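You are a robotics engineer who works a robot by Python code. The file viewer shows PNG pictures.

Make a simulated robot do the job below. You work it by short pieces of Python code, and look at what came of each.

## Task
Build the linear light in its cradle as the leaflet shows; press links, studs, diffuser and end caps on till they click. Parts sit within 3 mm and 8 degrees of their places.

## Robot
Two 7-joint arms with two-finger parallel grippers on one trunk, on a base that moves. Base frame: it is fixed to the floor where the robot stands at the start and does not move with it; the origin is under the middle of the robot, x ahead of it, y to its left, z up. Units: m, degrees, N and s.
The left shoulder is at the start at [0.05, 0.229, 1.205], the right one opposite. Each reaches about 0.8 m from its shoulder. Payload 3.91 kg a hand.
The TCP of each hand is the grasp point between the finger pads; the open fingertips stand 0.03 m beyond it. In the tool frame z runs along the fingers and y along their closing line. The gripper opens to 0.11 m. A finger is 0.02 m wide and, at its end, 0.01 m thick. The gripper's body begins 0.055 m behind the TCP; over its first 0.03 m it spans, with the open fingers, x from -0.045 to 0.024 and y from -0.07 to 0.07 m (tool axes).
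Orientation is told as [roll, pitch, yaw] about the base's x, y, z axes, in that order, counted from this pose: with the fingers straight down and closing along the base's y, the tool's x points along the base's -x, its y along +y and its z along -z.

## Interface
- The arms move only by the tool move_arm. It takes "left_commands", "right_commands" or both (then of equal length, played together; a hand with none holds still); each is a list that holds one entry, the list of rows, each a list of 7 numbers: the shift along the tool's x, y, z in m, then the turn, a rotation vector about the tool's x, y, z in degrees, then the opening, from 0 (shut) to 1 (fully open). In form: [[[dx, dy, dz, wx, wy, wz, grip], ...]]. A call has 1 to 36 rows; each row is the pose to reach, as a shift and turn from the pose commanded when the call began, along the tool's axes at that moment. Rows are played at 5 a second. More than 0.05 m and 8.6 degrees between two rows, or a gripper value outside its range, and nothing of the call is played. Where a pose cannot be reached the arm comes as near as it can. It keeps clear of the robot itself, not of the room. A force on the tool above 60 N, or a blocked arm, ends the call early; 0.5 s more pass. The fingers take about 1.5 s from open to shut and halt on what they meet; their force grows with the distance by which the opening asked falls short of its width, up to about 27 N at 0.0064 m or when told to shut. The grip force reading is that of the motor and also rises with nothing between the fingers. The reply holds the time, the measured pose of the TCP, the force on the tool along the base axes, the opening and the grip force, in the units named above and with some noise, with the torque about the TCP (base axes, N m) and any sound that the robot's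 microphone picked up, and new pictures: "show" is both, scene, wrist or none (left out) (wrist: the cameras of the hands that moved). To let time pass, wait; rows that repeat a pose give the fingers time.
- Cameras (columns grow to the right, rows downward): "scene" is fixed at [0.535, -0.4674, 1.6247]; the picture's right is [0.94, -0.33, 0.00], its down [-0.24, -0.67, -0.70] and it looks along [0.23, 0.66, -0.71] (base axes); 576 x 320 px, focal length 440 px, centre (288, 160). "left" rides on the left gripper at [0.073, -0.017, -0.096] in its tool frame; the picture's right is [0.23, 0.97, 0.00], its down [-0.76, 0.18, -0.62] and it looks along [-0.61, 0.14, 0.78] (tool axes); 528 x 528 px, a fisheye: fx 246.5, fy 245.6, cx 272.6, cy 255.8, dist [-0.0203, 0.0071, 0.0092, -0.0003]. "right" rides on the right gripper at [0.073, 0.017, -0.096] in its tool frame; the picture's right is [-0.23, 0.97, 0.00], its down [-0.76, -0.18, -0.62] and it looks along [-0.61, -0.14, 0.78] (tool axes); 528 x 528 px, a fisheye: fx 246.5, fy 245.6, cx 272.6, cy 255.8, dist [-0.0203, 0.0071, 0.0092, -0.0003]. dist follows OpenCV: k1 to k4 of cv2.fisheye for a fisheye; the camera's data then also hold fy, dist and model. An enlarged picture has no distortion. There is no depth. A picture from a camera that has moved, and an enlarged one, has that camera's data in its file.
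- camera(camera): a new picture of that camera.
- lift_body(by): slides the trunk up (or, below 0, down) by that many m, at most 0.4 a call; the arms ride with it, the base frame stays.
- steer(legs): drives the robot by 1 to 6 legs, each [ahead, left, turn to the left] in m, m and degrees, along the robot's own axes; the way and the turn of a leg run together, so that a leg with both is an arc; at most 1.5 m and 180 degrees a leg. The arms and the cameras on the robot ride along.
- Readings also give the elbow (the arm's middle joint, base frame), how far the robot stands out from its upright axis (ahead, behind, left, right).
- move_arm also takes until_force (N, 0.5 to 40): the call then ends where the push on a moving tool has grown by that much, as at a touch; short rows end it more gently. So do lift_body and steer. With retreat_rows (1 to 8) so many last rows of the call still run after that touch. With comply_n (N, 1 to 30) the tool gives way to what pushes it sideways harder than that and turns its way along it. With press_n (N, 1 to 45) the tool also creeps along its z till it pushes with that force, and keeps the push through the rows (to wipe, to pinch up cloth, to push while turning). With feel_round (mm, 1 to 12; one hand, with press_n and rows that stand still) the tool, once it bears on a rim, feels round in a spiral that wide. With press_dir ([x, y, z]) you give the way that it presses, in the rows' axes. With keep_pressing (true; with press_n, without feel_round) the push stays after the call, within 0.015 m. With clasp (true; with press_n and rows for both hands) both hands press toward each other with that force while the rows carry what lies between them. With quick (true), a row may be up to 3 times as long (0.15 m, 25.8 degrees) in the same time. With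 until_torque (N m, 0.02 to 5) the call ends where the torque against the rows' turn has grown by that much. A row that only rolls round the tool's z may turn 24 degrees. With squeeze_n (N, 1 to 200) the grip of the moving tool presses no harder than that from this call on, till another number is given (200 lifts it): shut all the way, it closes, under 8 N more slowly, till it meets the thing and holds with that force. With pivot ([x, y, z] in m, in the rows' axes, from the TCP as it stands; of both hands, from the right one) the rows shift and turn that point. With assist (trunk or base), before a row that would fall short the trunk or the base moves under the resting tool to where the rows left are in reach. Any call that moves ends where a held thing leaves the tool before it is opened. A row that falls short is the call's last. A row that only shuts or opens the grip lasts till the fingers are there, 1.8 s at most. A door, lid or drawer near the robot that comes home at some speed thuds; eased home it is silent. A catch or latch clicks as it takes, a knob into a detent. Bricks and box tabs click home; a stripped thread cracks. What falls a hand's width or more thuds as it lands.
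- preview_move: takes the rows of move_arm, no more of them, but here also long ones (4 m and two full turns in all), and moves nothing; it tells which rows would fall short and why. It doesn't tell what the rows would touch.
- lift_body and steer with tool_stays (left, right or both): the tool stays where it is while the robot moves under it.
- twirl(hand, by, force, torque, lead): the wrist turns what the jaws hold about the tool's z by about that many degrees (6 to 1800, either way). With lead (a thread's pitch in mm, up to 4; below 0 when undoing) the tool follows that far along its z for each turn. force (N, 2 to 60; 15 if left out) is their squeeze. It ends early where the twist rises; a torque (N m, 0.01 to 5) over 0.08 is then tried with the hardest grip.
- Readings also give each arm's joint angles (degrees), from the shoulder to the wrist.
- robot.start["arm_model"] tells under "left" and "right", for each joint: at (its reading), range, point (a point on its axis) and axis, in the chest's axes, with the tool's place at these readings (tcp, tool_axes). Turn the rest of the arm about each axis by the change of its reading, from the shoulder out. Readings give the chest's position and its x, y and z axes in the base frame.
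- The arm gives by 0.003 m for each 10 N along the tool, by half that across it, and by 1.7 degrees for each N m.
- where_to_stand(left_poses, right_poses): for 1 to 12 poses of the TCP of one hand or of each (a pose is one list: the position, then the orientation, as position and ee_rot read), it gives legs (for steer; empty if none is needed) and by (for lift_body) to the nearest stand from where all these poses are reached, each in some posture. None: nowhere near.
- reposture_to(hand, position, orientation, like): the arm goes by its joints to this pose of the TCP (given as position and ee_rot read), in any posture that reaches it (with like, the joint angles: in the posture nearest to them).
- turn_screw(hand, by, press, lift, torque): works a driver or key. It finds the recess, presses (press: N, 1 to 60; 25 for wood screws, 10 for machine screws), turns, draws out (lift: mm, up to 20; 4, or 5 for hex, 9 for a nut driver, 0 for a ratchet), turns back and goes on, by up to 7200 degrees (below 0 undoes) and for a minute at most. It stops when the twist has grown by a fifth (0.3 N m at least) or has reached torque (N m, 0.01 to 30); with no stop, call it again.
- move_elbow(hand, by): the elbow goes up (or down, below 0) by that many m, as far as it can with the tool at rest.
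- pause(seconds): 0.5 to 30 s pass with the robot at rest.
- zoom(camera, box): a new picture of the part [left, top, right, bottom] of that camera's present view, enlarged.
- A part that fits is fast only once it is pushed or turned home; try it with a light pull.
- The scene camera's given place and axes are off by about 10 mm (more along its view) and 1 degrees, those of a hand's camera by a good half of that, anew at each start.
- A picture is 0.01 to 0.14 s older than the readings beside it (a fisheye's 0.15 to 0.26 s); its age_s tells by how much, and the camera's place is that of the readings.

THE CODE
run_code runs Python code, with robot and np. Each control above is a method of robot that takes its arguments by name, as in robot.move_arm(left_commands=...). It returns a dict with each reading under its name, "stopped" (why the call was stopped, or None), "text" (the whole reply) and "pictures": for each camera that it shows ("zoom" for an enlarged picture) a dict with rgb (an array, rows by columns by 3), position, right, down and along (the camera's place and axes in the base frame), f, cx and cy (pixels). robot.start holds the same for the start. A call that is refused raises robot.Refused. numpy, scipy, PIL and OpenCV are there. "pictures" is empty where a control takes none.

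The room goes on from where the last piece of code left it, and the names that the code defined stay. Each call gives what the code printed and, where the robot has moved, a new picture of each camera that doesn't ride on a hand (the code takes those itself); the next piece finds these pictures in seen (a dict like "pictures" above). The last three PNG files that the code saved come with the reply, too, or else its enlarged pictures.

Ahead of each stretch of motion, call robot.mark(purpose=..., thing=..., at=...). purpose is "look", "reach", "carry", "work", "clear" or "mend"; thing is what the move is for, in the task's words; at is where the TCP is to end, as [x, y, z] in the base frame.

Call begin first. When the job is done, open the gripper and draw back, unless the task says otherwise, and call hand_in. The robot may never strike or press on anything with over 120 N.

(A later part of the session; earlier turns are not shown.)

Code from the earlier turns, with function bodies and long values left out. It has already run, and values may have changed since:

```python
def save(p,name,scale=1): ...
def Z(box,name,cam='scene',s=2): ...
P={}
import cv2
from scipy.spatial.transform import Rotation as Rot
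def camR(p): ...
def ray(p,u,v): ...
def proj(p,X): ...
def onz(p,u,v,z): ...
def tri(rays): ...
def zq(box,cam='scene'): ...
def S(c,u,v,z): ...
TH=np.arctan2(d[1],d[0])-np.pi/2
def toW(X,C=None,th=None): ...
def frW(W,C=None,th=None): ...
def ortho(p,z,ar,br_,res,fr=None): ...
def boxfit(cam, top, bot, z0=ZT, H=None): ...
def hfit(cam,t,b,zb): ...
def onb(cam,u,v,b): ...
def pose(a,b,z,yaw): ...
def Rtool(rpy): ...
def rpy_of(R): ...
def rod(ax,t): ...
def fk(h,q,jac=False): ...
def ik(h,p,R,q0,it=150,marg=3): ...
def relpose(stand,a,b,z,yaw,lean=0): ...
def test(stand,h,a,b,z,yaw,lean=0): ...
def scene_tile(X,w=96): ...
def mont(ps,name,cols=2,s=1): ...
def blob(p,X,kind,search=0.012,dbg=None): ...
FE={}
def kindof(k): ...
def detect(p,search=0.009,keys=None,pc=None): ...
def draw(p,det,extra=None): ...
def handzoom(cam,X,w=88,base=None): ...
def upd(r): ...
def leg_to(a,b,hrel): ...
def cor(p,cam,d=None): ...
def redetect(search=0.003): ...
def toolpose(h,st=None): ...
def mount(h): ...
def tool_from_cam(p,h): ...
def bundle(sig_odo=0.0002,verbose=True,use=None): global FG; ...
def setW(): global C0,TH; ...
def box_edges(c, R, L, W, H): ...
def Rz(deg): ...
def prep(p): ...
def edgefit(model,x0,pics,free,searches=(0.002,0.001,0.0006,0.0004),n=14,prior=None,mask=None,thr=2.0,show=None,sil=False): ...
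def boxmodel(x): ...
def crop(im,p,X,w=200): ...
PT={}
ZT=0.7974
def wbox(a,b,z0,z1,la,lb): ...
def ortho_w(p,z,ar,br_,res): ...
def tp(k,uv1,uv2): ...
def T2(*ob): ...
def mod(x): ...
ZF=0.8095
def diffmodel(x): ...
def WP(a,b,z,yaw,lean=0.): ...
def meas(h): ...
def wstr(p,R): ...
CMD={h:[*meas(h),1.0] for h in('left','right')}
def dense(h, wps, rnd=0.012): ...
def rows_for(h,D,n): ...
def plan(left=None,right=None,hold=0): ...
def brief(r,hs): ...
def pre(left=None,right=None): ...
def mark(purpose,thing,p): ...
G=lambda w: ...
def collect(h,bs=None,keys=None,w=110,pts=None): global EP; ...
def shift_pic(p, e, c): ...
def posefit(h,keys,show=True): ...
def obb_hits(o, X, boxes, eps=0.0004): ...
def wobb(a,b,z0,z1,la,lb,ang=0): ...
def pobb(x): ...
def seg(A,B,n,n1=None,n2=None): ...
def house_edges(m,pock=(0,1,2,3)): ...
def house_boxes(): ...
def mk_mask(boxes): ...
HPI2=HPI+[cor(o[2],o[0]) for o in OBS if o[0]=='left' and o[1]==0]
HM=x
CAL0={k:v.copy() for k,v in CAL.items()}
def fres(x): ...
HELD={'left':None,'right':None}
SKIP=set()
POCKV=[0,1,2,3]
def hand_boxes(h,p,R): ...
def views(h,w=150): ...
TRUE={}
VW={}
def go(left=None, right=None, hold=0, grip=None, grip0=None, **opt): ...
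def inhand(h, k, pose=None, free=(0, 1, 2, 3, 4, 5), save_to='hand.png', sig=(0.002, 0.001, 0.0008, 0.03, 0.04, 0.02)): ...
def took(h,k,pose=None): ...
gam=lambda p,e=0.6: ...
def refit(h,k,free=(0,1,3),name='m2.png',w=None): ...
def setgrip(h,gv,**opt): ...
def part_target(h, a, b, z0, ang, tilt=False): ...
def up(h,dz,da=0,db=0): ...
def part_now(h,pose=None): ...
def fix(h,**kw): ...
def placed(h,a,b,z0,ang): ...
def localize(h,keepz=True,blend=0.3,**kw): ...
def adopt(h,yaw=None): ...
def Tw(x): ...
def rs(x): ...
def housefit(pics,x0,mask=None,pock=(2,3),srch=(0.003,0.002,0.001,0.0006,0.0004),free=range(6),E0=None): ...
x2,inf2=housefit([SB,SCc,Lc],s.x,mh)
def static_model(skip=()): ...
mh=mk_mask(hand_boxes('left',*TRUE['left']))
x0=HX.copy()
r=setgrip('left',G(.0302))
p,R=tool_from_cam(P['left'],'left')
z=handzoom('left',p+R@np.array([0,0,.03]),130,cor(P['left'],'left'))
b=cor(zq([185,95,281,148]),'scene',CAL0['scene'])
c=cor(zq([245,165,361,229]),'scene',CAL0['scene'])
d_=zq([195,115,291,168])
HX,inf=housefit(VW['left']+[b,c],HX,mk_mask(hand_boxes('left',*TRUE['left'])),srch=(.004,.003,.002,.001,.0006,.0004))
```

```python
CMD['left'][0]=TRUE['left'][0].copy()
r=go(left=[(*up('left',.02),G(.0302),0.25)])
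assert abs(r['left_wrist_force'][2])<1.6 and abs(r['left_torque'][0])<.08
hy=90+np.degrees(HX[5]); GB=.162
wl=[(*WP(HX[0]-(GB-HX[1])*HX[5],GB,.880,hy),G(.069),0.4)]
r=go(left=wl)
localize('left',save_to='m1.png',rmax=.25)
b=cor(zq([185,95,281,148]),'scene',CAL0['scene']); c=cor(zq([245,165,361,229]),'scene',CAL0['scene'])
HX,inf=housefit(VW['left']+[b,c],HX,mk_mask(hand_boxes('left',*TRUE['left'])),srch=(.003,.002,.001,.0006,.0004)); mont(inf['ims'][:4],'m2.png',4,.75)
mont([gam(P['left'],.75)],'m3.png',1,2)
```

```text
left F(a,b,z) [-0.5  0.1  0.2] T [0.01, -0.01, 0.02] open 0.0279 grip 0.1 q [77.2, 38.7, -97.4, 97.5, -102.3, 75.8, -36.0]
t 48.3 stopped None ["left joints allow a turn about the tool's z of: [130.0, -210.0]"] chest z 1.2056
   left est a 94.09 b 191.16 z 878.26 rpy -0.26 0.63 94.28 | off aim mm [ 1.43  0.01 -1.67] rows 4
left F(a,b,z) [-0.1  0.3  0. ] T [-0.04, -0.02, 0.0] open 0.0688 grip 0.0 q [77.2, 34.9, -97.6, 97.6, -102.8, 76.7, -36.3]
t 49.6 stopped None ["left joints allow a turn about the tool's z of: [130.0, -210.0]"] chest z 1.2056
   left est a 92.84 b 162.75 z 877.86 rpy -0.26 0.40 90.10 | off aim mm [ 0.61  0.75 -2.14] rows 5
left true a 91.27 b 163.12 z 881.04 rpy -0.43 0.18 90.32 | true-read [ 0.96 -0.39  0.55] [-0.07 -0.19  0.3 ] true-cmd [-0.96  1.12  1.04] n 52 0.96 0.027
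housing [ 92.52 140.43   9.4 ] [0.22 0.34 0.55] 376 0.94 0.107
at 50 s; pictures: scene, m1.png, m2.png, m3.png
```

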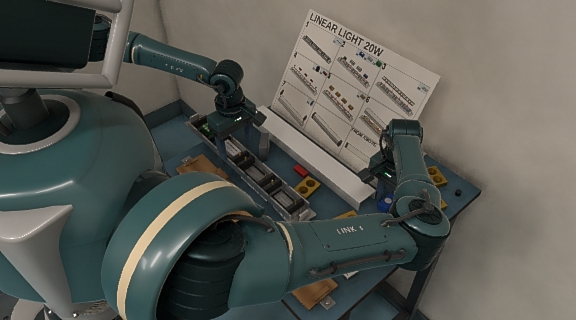

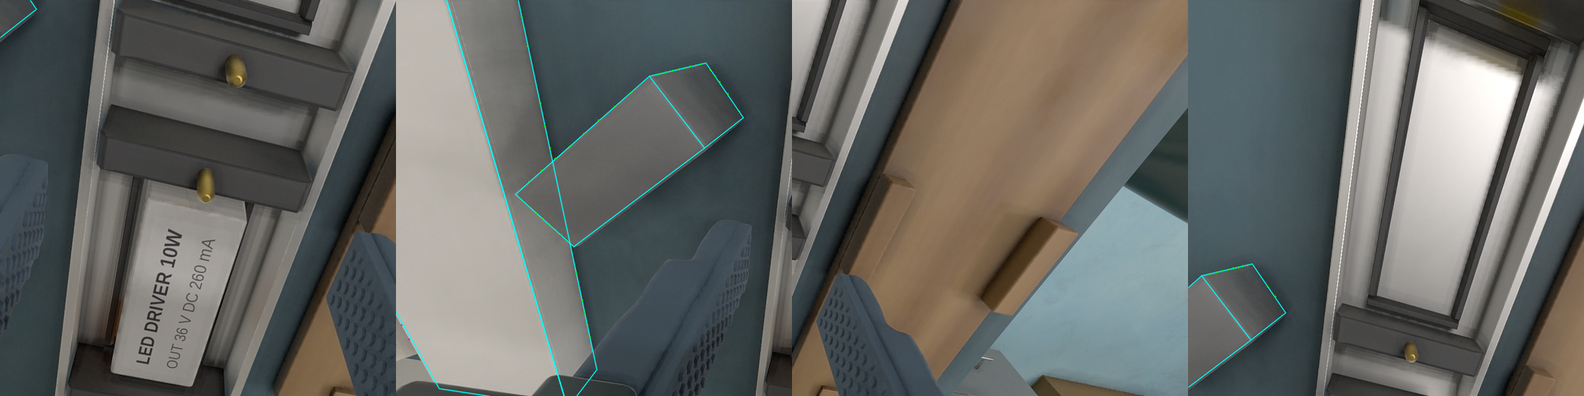

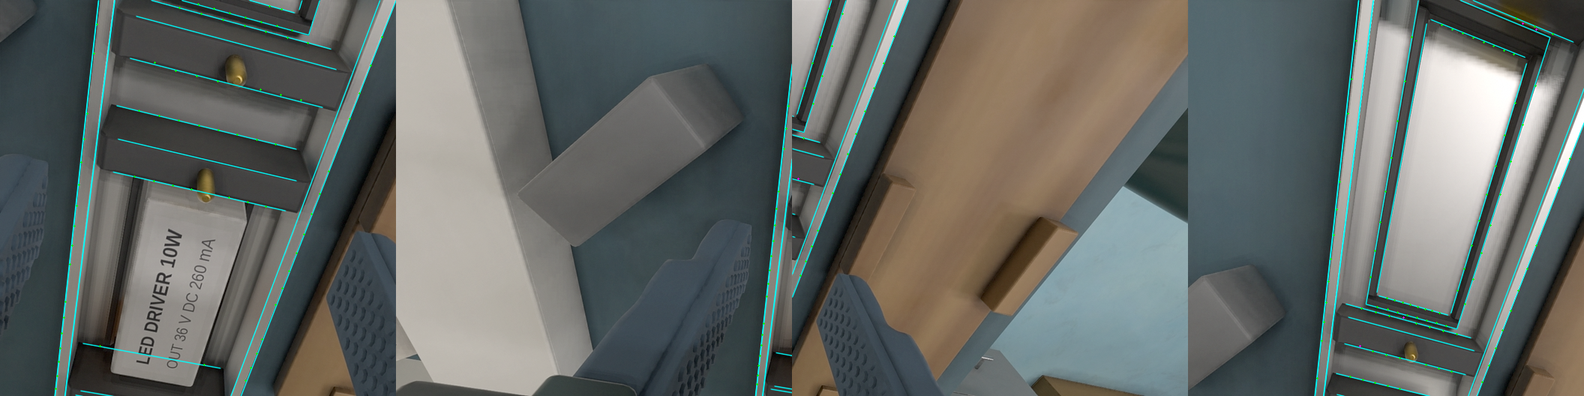

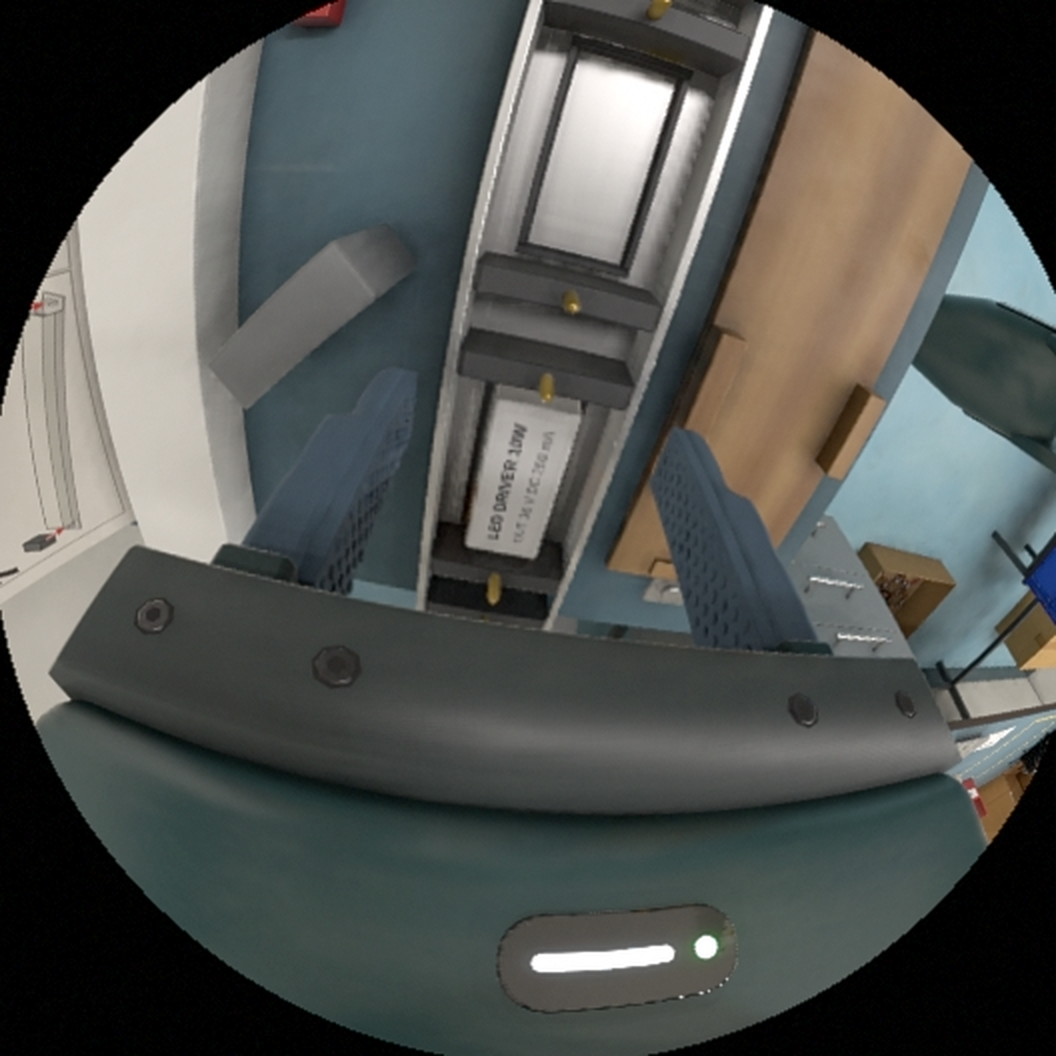

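```python
Hrel,inf=housefit(VW['left'],HX,mk_mask(hand_boxes('left',*TRUE['left'])),srch=(.002,.001,.0006,.0004))
f,Rr=Tw(Hrel); c=toW(f(frW([0,.022,.82]))); hy=90+np.degrees(Hrel[5]); print(c,hy)
mark('mend','housing',WP(c[0],c[1],.8465,hy)[0])
r=go(left=[(*WP(c[0],c[1],.8465,hy),G(.069),0.3)],until_force=5)
assert r['stopped'] is None
r=setgrip('left',0,squeeze_n=200)
localize('left',save_to='m1.png',rmax=.25,setcmd=False)
HX,inf=housefit(VW['left'],Hrel,mk_mask(hand_boxes('left',*TRUE['left'])),srch=(.002,.001,.0006,.0004)); mont(inf['ims'][:4],'m2.png',4,.75)
# cradle model from the first pictures
def cradle_edges(x):
    zc,zl,ai,ao,b0,b1,hw,hl,a0,bs,zs,sw=x; E=[]
    E+=[e for A,B,n1,n2 in wbox(a0,0,ZT,zc,2*hw,2*hl) for e in (seg(A,B,6,n1,n2) if np.linalg.norm(A-B)>.2 else [(A,B,n1,n2)])]
    for s in(-1,1):
        for t in(-1,1): E+=wbox(a0+s*(ai+ao)/2,t*(b0+b1)/2,zc,zl,ao-ai,b1-b0)
        E+=wbox(a0,s*(bs+.004),zc,zs,sw,.008)
    return E
CR=np.array([.8054,.815,.030,.038,.13,.17,.040,.250,0,.2395,.808,.04])
HB0=house_boxes()+[wobb(0,0,.8054,ZF,.058,.477)]
def cr_boxes(x): 
    zc,zl,ai,ao,b0,b1,hw,hl,a0,bs,zs,sw=x; return [wobb(a0,0,ZT,zc,2*hw,2*hl)]+[wobb(a0+s*(ai+ao)/2,t*(b0+b1)/2,zc,zl,ao-ai,b1-b0) for s in(-1,1) for t in(-1,1)]
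x,inf=edgefit(cradle_edges,CR,HPI2,range(12),searches=(0.002,0.0012,0.0008,0.0005),n=8,mask=mk_mask(HB0+cr_boxes(CR)),thr=2)
print((x*1e3).round(2),inf['n'],inf['inl'],inf['med']); CR=x
mont([inf['ims'][i] for i in(5,11,12)]+[cv2.copyMakeBorder(inf['ims'][4],0,208,0,0,0)[:,:528]],'m3.png',2,1.3)
```

```text
housing [ 92.51 140.55   8.94] [ 0.19 -0.31  0.38] 206 0.99 0.025
[0.0923 0.1625 0.829 ] 90.377428373052
left F(a,b,z) [ 0.5 -0.4 -0.5] T [-0.02, 0.0, 0.04] open 0.0688 grip 0.1 q [73.9, 33.3, -99.0, 94.3, -105.4, 73.4, -36.9]
t 51.6 stopped None ["left joints allow a turn about the tool's z of: [130.0, -240.0]"] chest z 1.2056
   left est a 91.46 b 161.62 z 847.45 rpy -0.33 0.19 90.28 | off aim mm [-0.85 -0.9   0.95] rows 5
left F(a,b,z) [ 0.7  0.6 -1. ] T [0.01, -0.01, 0.0] open 0.0578 grip 26.4 q [73.9, 33.3, -99.0, 94.3, -105.5, 73.4, -36.9]
t 52.6 stopped None ["left joints allow a turn about the tool's z of: [130.0, -240.0]"] chest z 1.2056
left true a 93.69 b 161.49 z 845.78 rpy -0.07 0.17 90.17 | true-read [ 3.3  -0.69 -0.92] [-0.06  0.11  0.17] true-cmd [ 1.39 -1.03 -0.72] n 59 1.0 0.037
housing [ 93.8  141.24   7.59] [ 0.2  -0.06  0.38] 143 1.0 0.045
[804.45 816.65  30.33  40.05 130.44 170.17  40.09 252.27   0.03 240.24 808.18  40.03] 1435 0.8097560975609757 0.14962997969663633
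at 53 s; pictures: scene, m1.png, m2.png, m3.png
```

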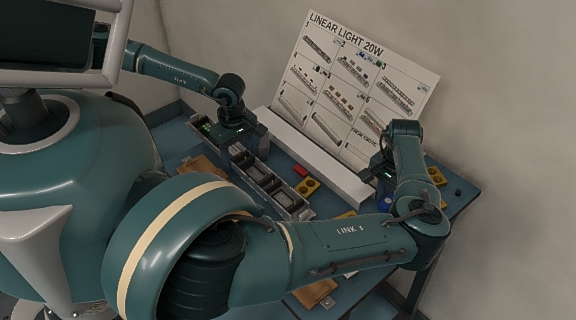

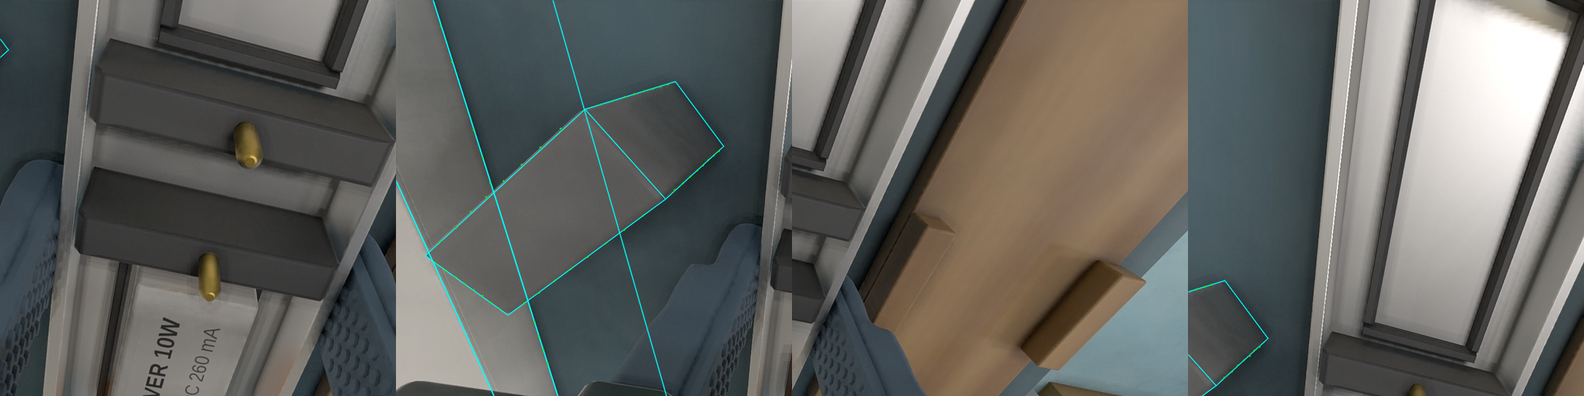

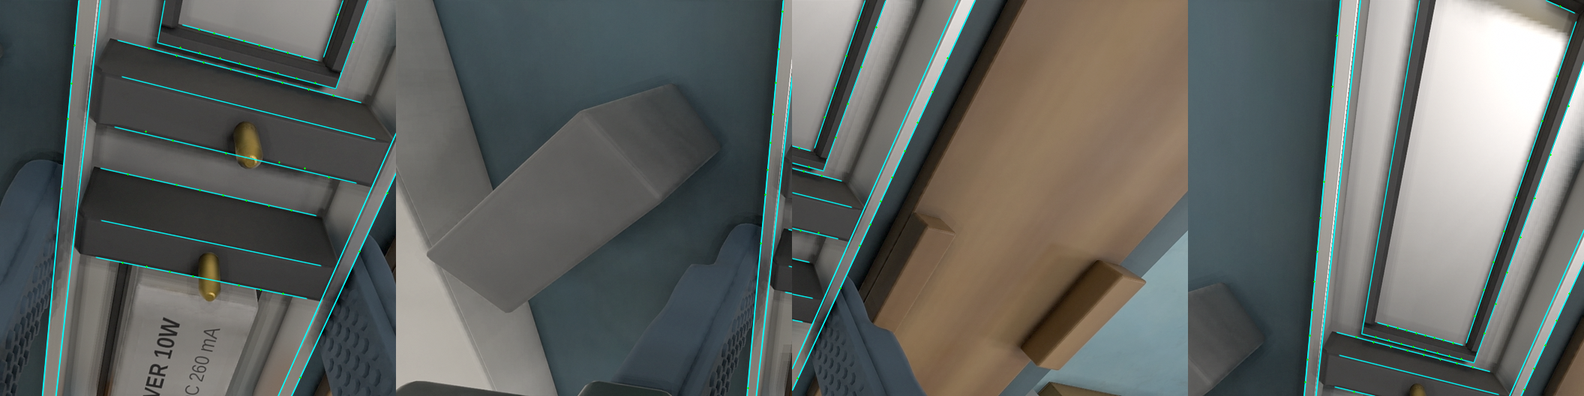

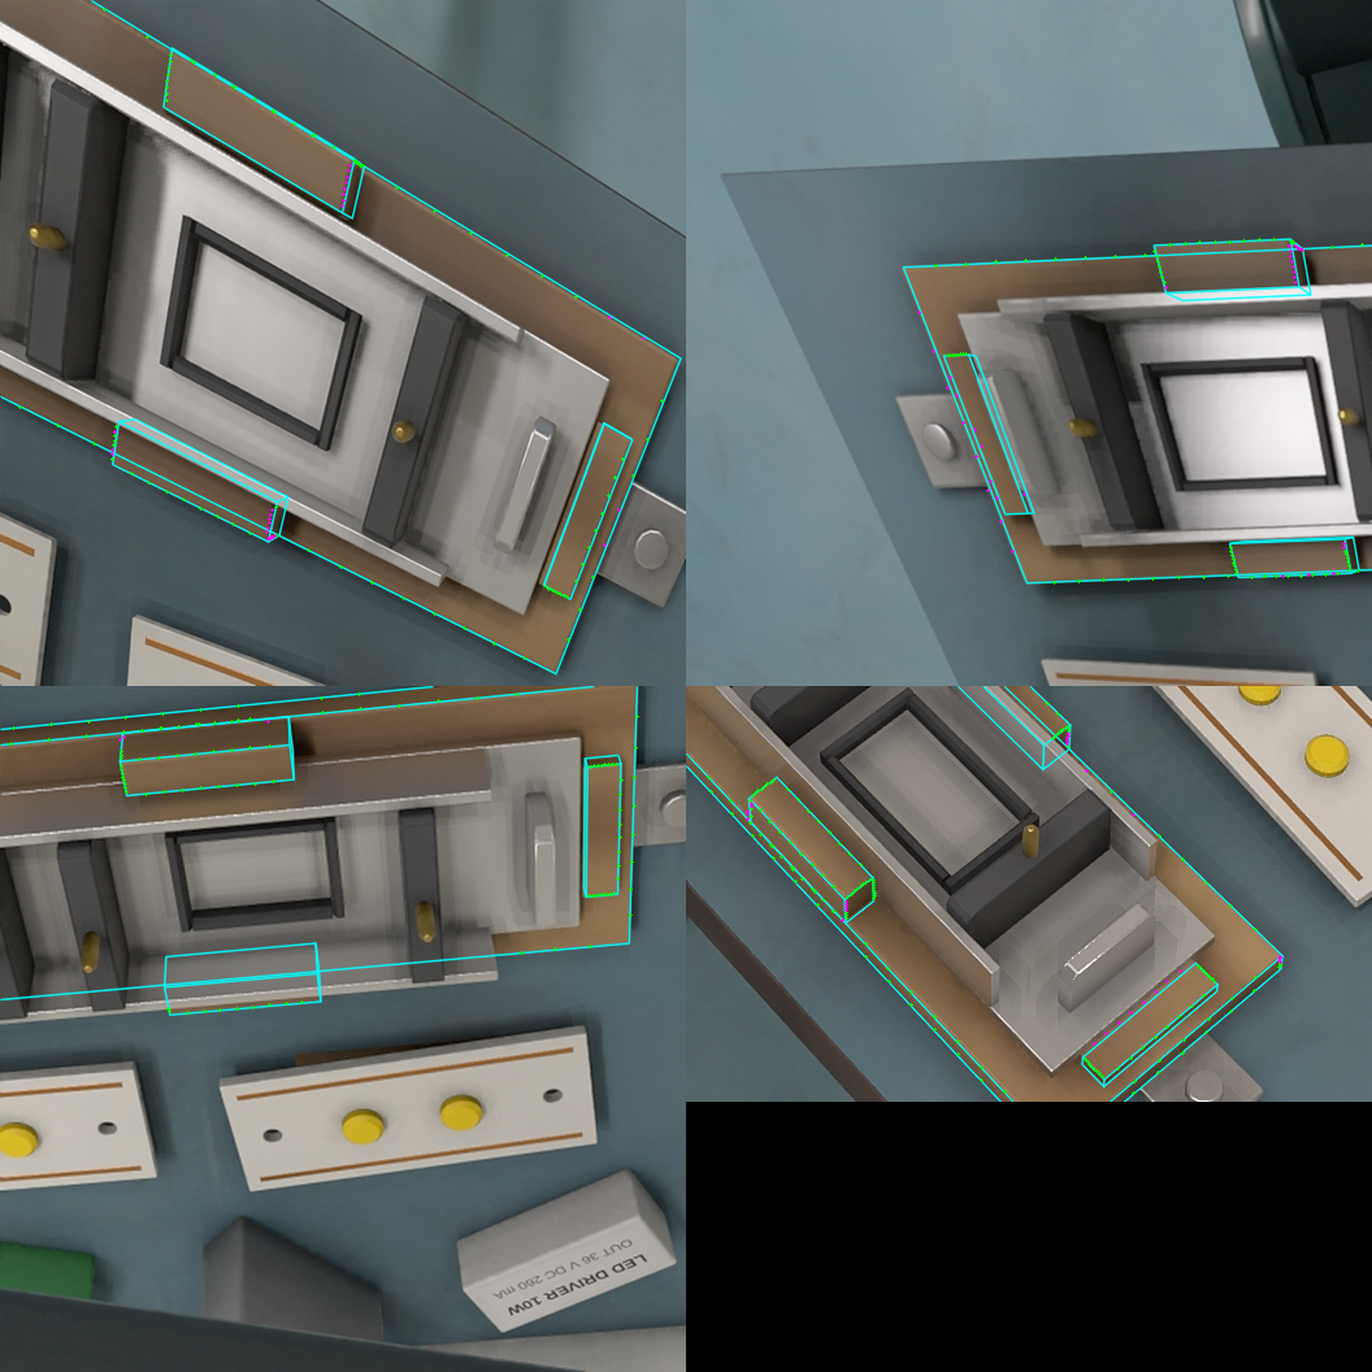

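```python
def house_in_hand():
    f,Rr=Tw(HX); p,R=TRUE['left']; return R.T@(f(frW([0,0,ZF]))-p),R.T@Rr
hc,hR=house_in_hand()
def house_target(a,b,dz):
    R=hR.T; return frW([a,b,ZF+dz])-R@hc,R
def house_from_hand(p,R):
    Wm=Rz(np.degrees(TH)); return np.r_[Wm.T@(p+R@hc-frW([0,0,ZF])),Wm.T@Rot.from_matrix(R@hR).as_rotvec()]
def static_model(skip=()):
    held={v[0] for v in HELD.values() if v}; E=cradle_edges(CR); f,Rr=Tw(HX)
    B=[(f(frW([0,0,.816])),Rr@Rz(np.degrees(TH)),np.array([.031,.241,.016]))]+cr_boxes(CR)
    for k,x in PT.items():
        if k in held or k in('green','drv1'): continue
        B.append(pobb(x))
        if k not in SKIP and k not in skip and k[:5]!='board': E+=diffmodel(x) if k=='diff' else boxmodel(x)
    return E,B
p_,R_=TRUE['left']; CMD['left'][0]=(CMD['left'][0]+p_)/2; CMD['left'][1]=R_
wl=[(*up('left',.022),0,0.25),(*house_target(0,0,.03),0,0.5),(*house_target(0,0,.017),0,0.2)]
mark('mend','housing',house_target(0,0,0)[0])
r=go(left=wl,hold=1)
HX=house_from_hand(*CMD['left'][:2])
localize('left',save_to='m1.png',rmax=.25,setcmd=False)
HX,inf=housefit(VW['left'],house_from_hand(*TRUE['left']),mk_mask(hand_boxes('left',*TRUE['left'])),srch=(.003,.002,.001,.0006,.0004)); mont(inf['ims'][:4],'m2.png',4,.75)
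mont([gam(zq([165,110,390,315]),.7)],'m3.png',1,2.4)
```

```text
left F(a,b,z) [-0.5 -0.1 -3.7] T [0.01, 0.01, 0.0] open 0.0578 grip 26.9 q [71.9, 18.2, -101.6, 108.6, -112.0, 79.6, -7.4]
t 56.1 stopped None ["left joints allow a turn about the tool's z of: [170.0, -210.0]"] chest z 1.2056
   left est a 1.83 b 19.88 z 856.20 rpy 0.20 0.30 89.82 | off aim mm [ 1.78 -0.47  1.07] rows 16
left true a 0.13 b 19.28 z 856.04 rpy 0.10 0.28 89.80 | true-read [ 1.61 -1.29 -1.08] [-0.04  0.01  0.15] true-cmd [ 0.08 -1.07  0.91] n 25 1.0 0.012
housing [-0.01 -0.96 17.72] [-0.1   0.3   0.02] 144 1.0 0.029
at 56 s; pictures: scene, m1.png, m2.png, m3.png
```

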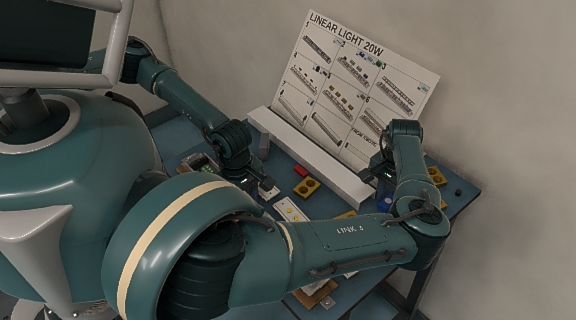

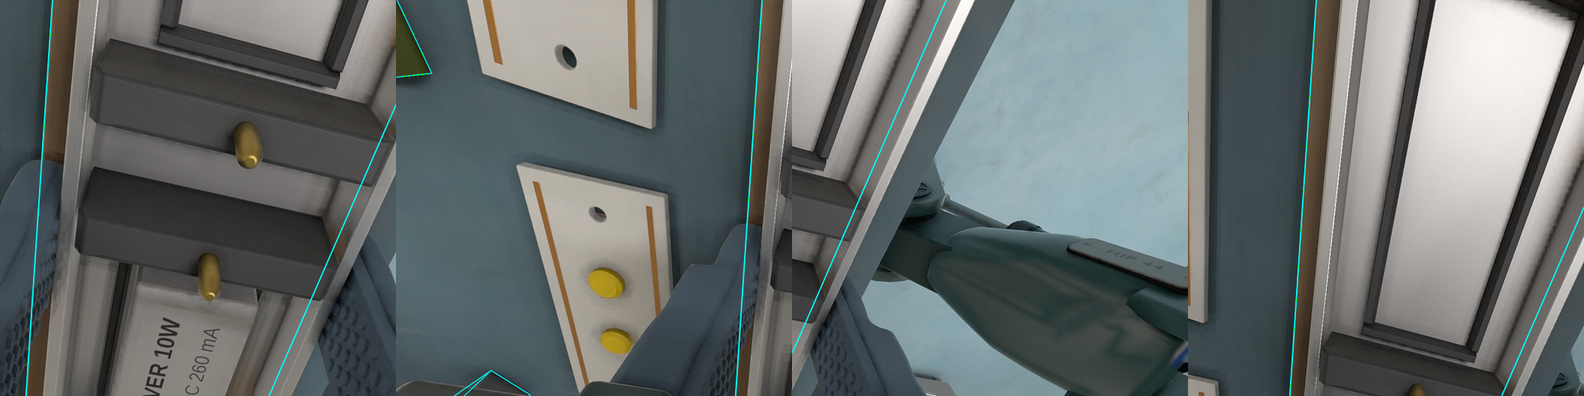

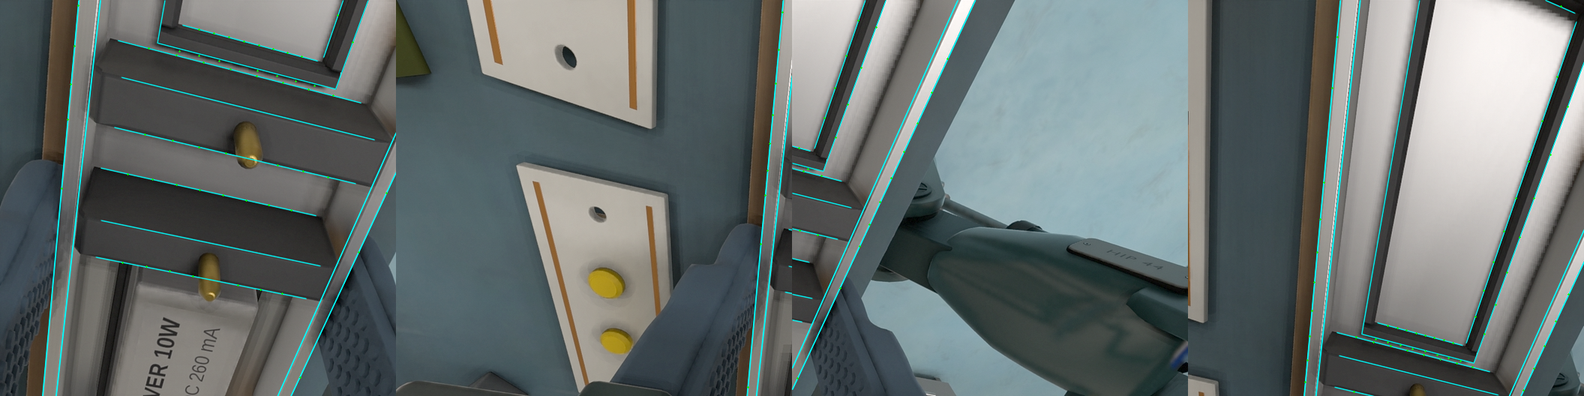

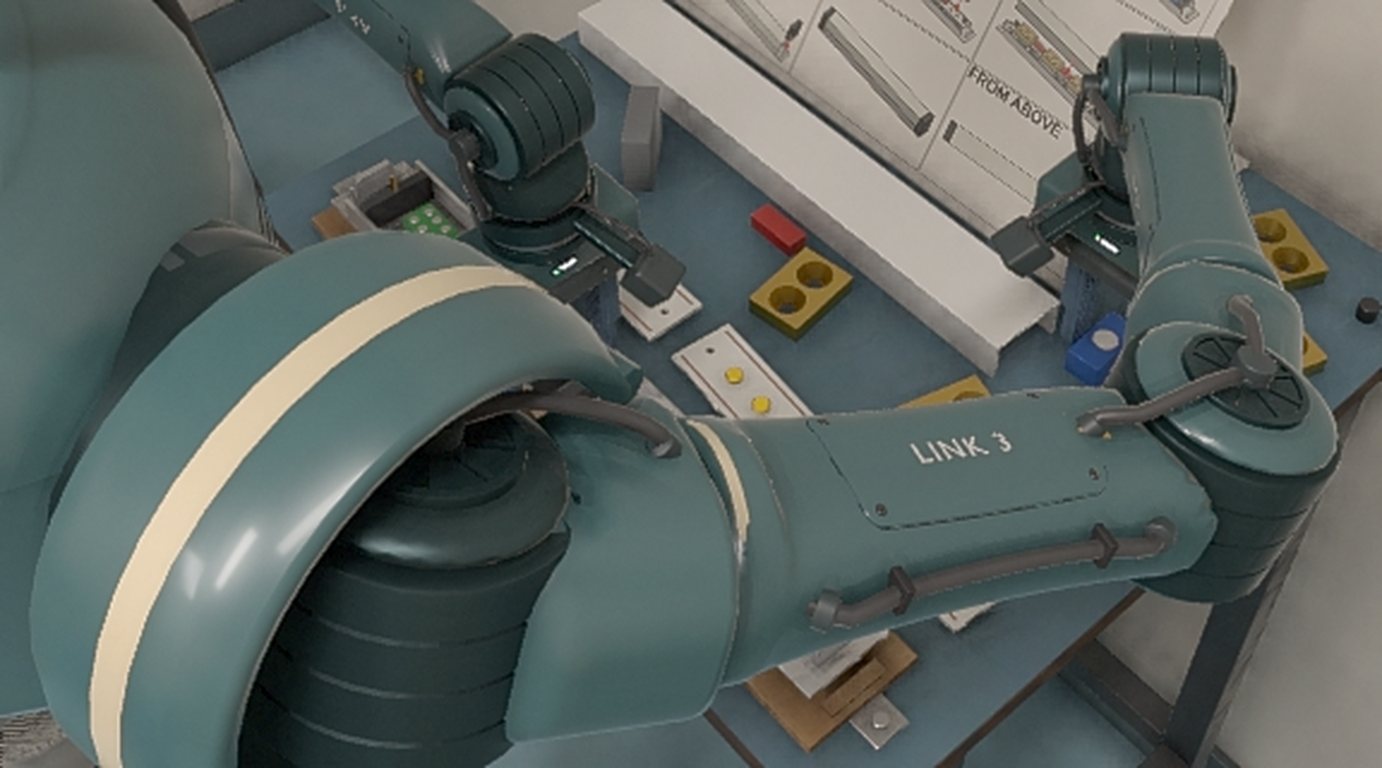

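```python
for k in ('board2','board3'):
    z=cor(scene_tile(frW([PT[k][0],PT[k][1],.809])),'scene',CAL0['scene'])
    for kk in FE:
        if kk[-2]==k[-1] and kk[0]!='p':
            uv=blob(z,FE[kk],kindof(kk),.006)
            if uv: print(kk,((toW(onz(z,*uv,FE[kk][2]))-toW(FE[kk]))*1e3).round(2))
def views(h,w=150):
    b=P[h]; p,R=tool_from_cam(b,h); u,v=proj(cor(b,h),p+R@np.array([0,0,.04]))[0]; out=[]
    for du,dv,ww in((0,0,w),(-115,-10,w),(115,-10,w),(0,-110,w),(-125,-95,110),(125,-95,110),(-185,0,100),(185,0,100)):
        l=float(np.clip(u+du-ww/2,8,520-ww)); t=float(max(0,v+dv-ww/2))
        out.append(cor(robot.zoom(camera=h,box=[l,t,l+ww,t+ww])['pictures']['zoom'],h))
    return out
```

```text
hole2b [-0.02 -0.06  0.  ]
hole3a [2.15 3.18 0.  ]
led3a [2.52 3.09 0.  ]
led3b [ 2.83  3.04 -0.  ]
at 56 s; pictures: 375_zoom.png, 376_zoom.png
```

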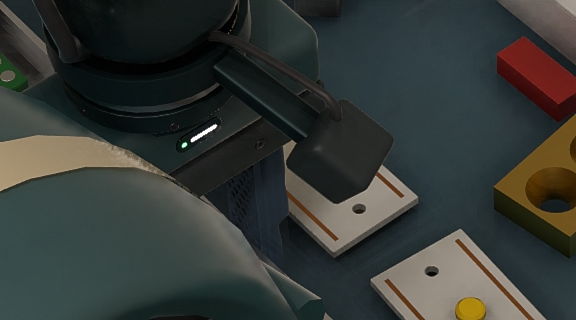

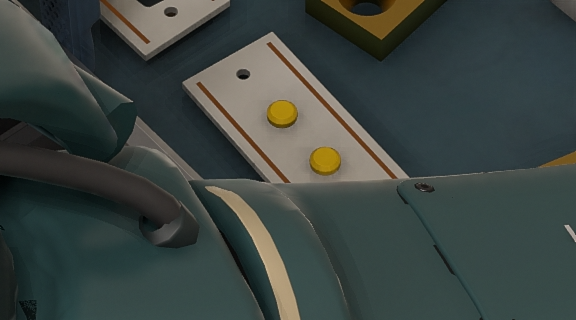

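```python
PT['board3'][:2]+=[.00267,.00306]; PT['board3'][3]+=0.72
UNSURE={'board1'}
def static_model(skip=()):
    held={v[0] for v in HELD.values() if v}; E=cradle_edges(CR); f,Rr=Tw(HX)
    B=[(f(frW([0,0,.816])),Rr@Rz(np.degrees(TH)),np.array([.031,.241,.016]))]+cr_boxes(CR)
    for k,x in PT.items():
        if k in held or k in('green','drv1'): continue
        B.append(pobb(x))
        if k not in SKIP and k not in skip and k not in UNSURE: E+=diffmodel(x) if k=='diff' else boxmodel(x)
    return E,B
localize('left',save_to='m1.png',rmax=.25,setcmd=False)
HX,inf=housefit(VW['left'],house_from_hand(*TRUE['left']),mk_mask(hand_boxes('left',*TRUE['left'])),srch=(.003,.002,.001,.0006,.0004))
zs=[cor(scene_tile(frW([0,b,.82])),'scene',CAL0['scene']) for b in(.21,-.24)]; f,_=Tw(HX); ims=[]
for z in zs:
    im=cv2.resize(gam(z),None,fx=2,fy=2,interpolation=cv2.INTER_CUBIC)
    for a_ in(-.029,.029):
        for b_ in(-.2385,.2385):
            u,v=proj(z,f(frW([a_,b_,ZF])))[0]*2; cv2.circle(im,(int(u),int(v)),2,(255,0,255),-1)
    ims.append(im)
mont(ims,'m2.png',1)
```

```text
left true a 0.10 b 19.15 z 856.03 rpy 0.09 0.25 89.82 | true-read [ 1.57 -1.42 -1.09] [-0.01 -0.    0.17] true-cmd [ 0.05 -1.2   0.91] n 194 1.0 0.04
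housing [-0.03 -1.08 17.7 ] [-0.11  0.29  0.06] 170 1.0 0.038
at 56 s; pictures: m1.png, m2.png
```

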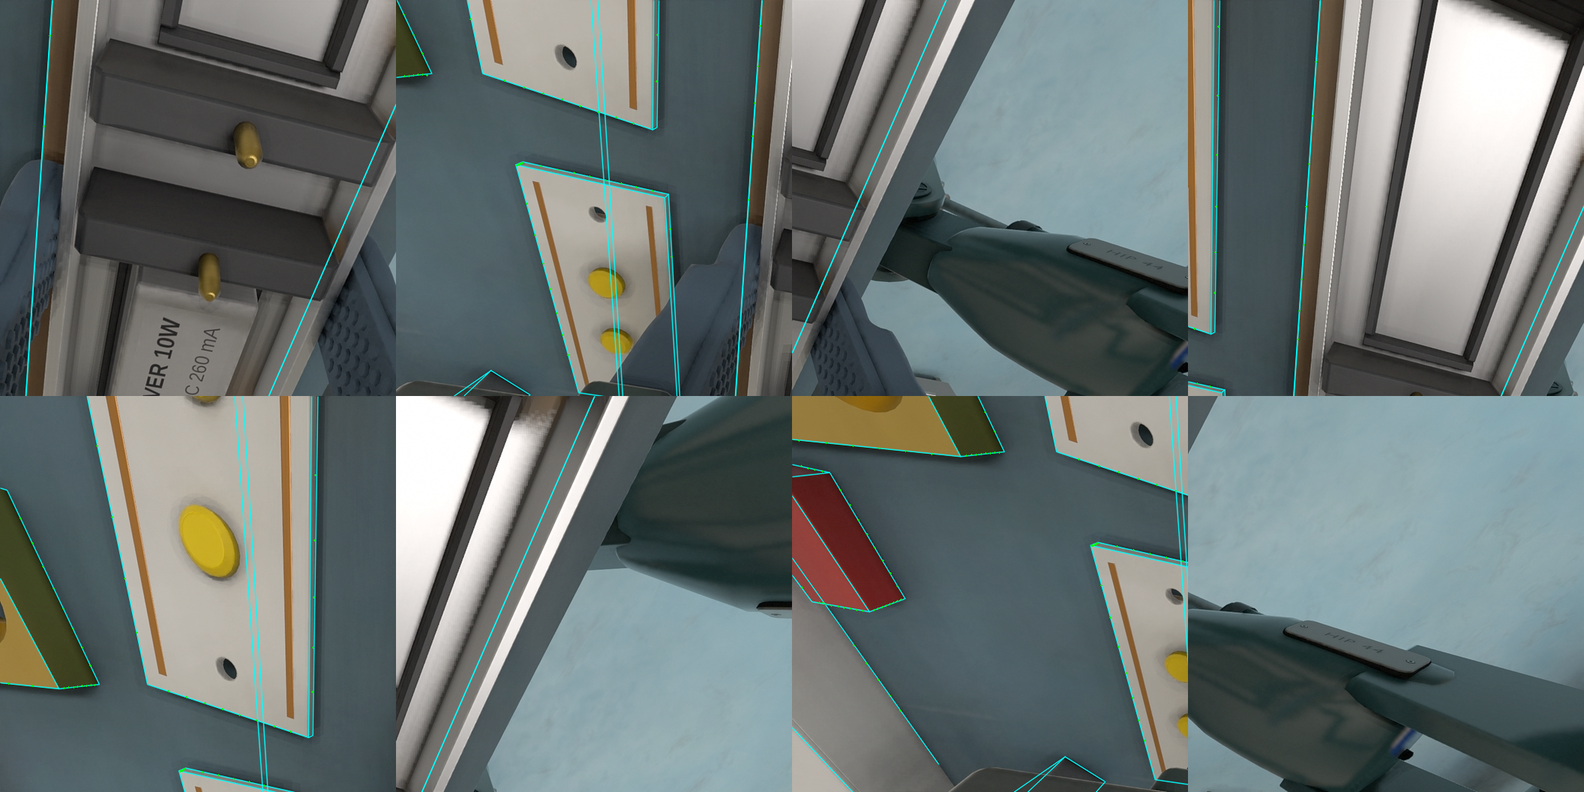

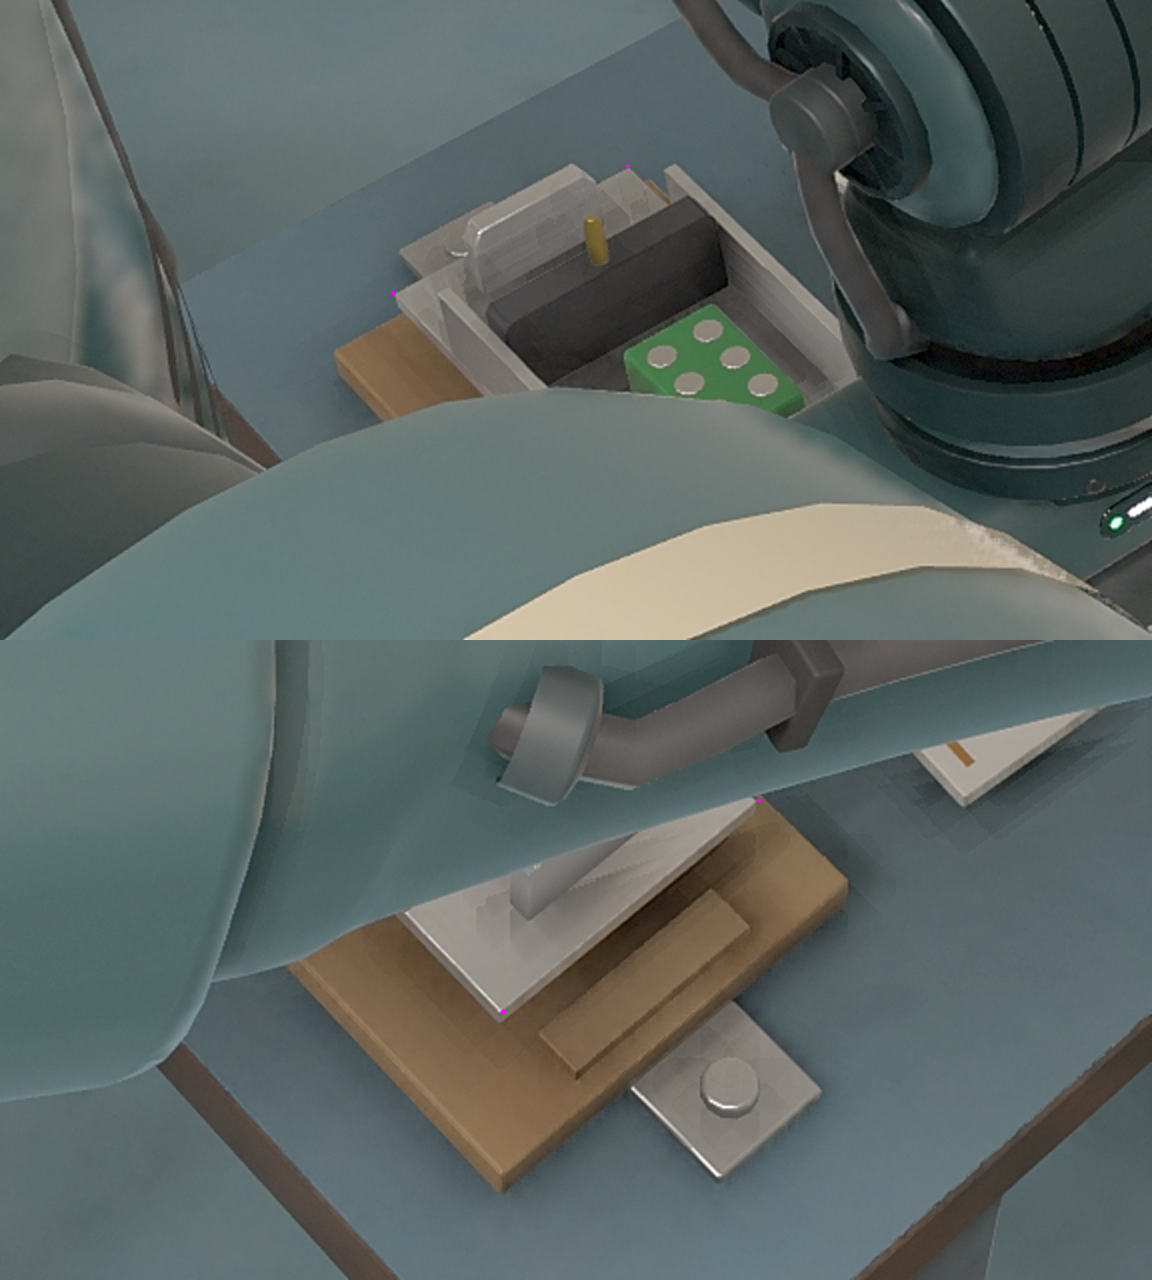

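```python
wl=[(*up('left',-.003,0,.0011),0,0.1),(*up('left',-.0188,0,.0011),0,0.12)]
r=go(left=wl,until_force=9,hold=1)
HX=np.zeros(6)
localize('left',save_to=None,rmax=.25,setcmd=False,guess=house_target(0,0,0))
HX,inf=housefit(VW['left'],house_from_hand(*TRUE['left']),mk_mask(hand_boxes('left',*TRUE['left'])),srch=(.003,.002,.001,.0006,.0004))
def ends():
    zs=[cor(scene_tile(frW([0,b,.81])),'scene',CAL0['scene']) for b in(.21,-.24)]; f,_=Tw(HX); ims=[]
    for z in zs:
        im=cv2.resize(gam(z),None,fx=2,fy=2,interpolation=cv2.INTER_CUBIC)
        for a_ in(-.029,.029):
            for b_ in(-.2385,.2385):
                u,v=proj(z,f(frW([a_,b_,ZF])))[0]*2; cv2.circle(im,(int(u),int(v)),2,(255,0,255),-1)
        ims.append(im)
    mont(ims,'m2.png',1)
ends()
```

```text
left F(a,b,z) [0.1 0.5 1.5] T [0.06, -0.1, 0.05] open 0.0578 grip 27.1 q [70.3, 18.0, -103.0, 106.9, -114.2, 77.9, -7.8]
t 57.7 stopped None ["left joints allow a turn about the tool's z of: [170.0, -220.0]"] chest z 1.2057
   left est a -0.77 b 20.24 z 838.53 rpy -0.21 0.18 89.75 | off aim mm [-0.82 -1.21  2.2 ] rows 7
left true a 0.33 b 20.38 z 838.29 rpy -0.19 0.19 89.83 | true-read [ 2.67 -1.28 -1.33] [-0.02  0.02  0.25] true-cmd [ 0.28 -1.08  1.97] n 160 1.0 0.043
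housing [ 0.34  0.18 -0.1 ] [-0.03  0.01  0.07] 170 1.0 0.039
at 58 s; pictures: scene, m2.png
```

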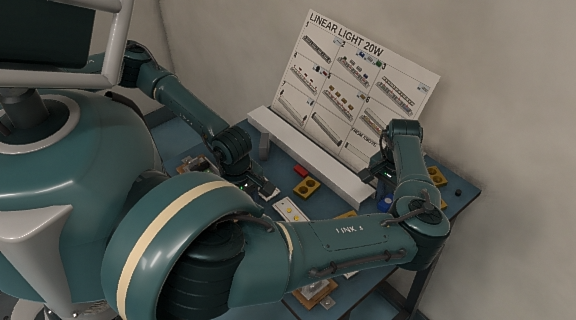

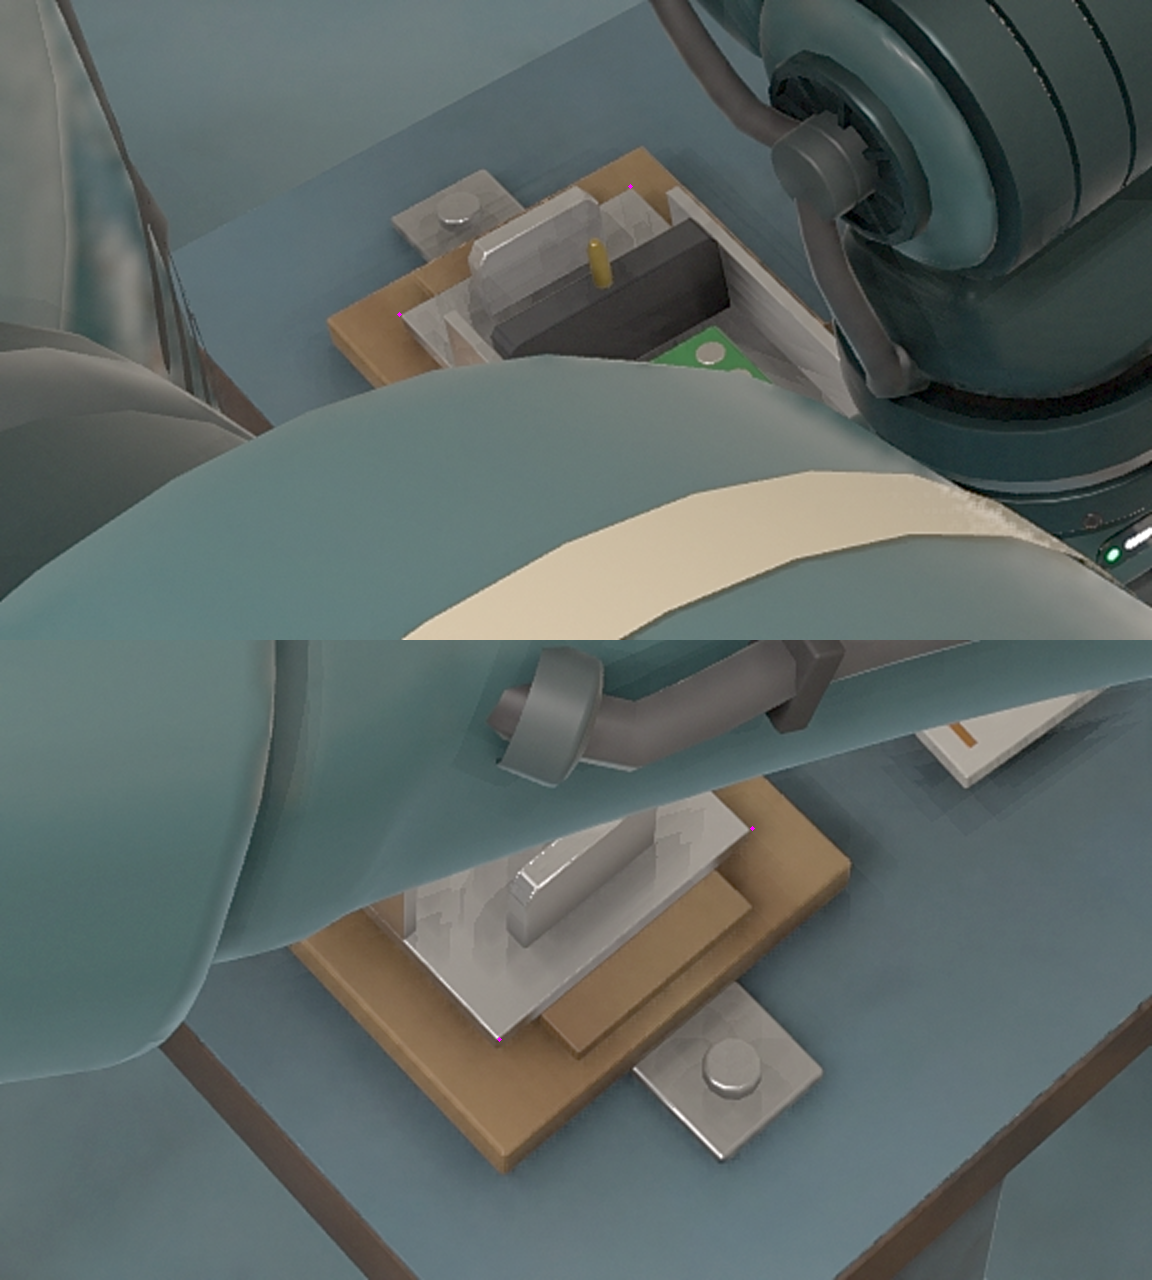

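```python
REF='table'; INH={'green','drv1'}; HX=np.zeros(6); EXTRA={}
def static_model(skip=()):
    held={v[0] for v in HELD.values() if v}; B=house_boxes()+cr_boxes(CR)+[wobb(0,0,.8054,ZF,.058,.477)]
    E=house_edges(HM,POCKV) if REF=='house' else [e for e in cradle_edges(CR) if abs(toW((e[0]+e[1])/2)[0])>.0395 and min(e[0][2],e[1][2])>.8]
    for k,x in PT.items():
        if k in held: continue
        B.append(pobb(x))
        if k in SKIP or k in skip or k in UNSURE or (k in INH)!=(REF=='house'): continue
        E+=diffmodel(x) if k=='diff' else boxmodel(x)
    return E,B
def loc(h,ref,**kw):
    global REF
    REF=ref; return localize(h,**kw)
def fix(h,**kw):
    inhand(h,HELD[h][0]); loc(h,'house',**kw); return part_now(h)
CMD['left'][0]=TRUE['left'][0]-[0,0,.0005]; CMD['left'][1]=TRUE['left'][1]
mark('clear','housing',up('left',.05)[0])
r=setgrip('left',G(.068))
assert r['left_opening']>.066
b1=PT['board1']
wl=[(*up('left',.055),G(.068),0.5),(*WP(.04,.095,.895,92),G(.068)),(*WP(b1[0],b1[1],.888,b1[3]),G(.058)),(*WP(b1[0],b1[1],.866,b1[3]),G(.058),0.5)]
mark('reach','LED board',wl[-1][0])
r=go(left=wl,hold=1)
loc('left','table',save_to='m1.png',rmax=.22); refit('left','board1',name='m2.png')
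Hh,inf=housefit(VW['left'],np.zeros(6),mk_mask(hand_boxes('left',*TRUE['left'])),free=(0,1,5))
mont([gam(P['left'],.75)],'m3.png',1,2)
```

```text
left F(a,b,z) [-0.3  1.1  0.1] T [0.02, -0.02, -0.03] open 0.0675 grip 0.1 q [70.3, 18.0, -103.0, 106.9, -114.2, 77.9, -7.9]
t 58.7 stopped None ["left joints allow a turn about the tool's z of: [170.0, -220.0]"] chest z 1.2057
left F(a,b,z) [ 0.2  0.2 -0.4] T [0.04, -0.02, 0.01] open 0.0584 grip 0.1 q [75.1, 37.9, -97.1, 95.7, -103.4, 75.5, -36.6]
t 61.2 stopped None ["left joints allow a turn about the tool's z of: [130.0, -210.0]"] chest z 1.2056
   left est a 92.88 b 191.10 z 865.33 rpy 0.43 -0.01 94.59 | off aim mm [-0.26 -0.12 -0.67] rows 12
left true a 92.82 b 192.26 z 868.21 rpy 0.80 0.15 94.38 | true-read [ 2.61 -0.12  1.55] [-0.2   0.37  0.03] true-cmd [-0.32  1.04  2.21] n 200 0.95 0.076
board1 [ 93.   191.62 805.6   94.52] change [-0.14  0.4   0.   -0.21] 56 1.0 0.137
housing [-3.19  0.91  0.  ] [ 0.    0.   -1.16] 128 0.77 0.235
at 61 s; pictures: scene, m1.png, m2.png, m3.png
```

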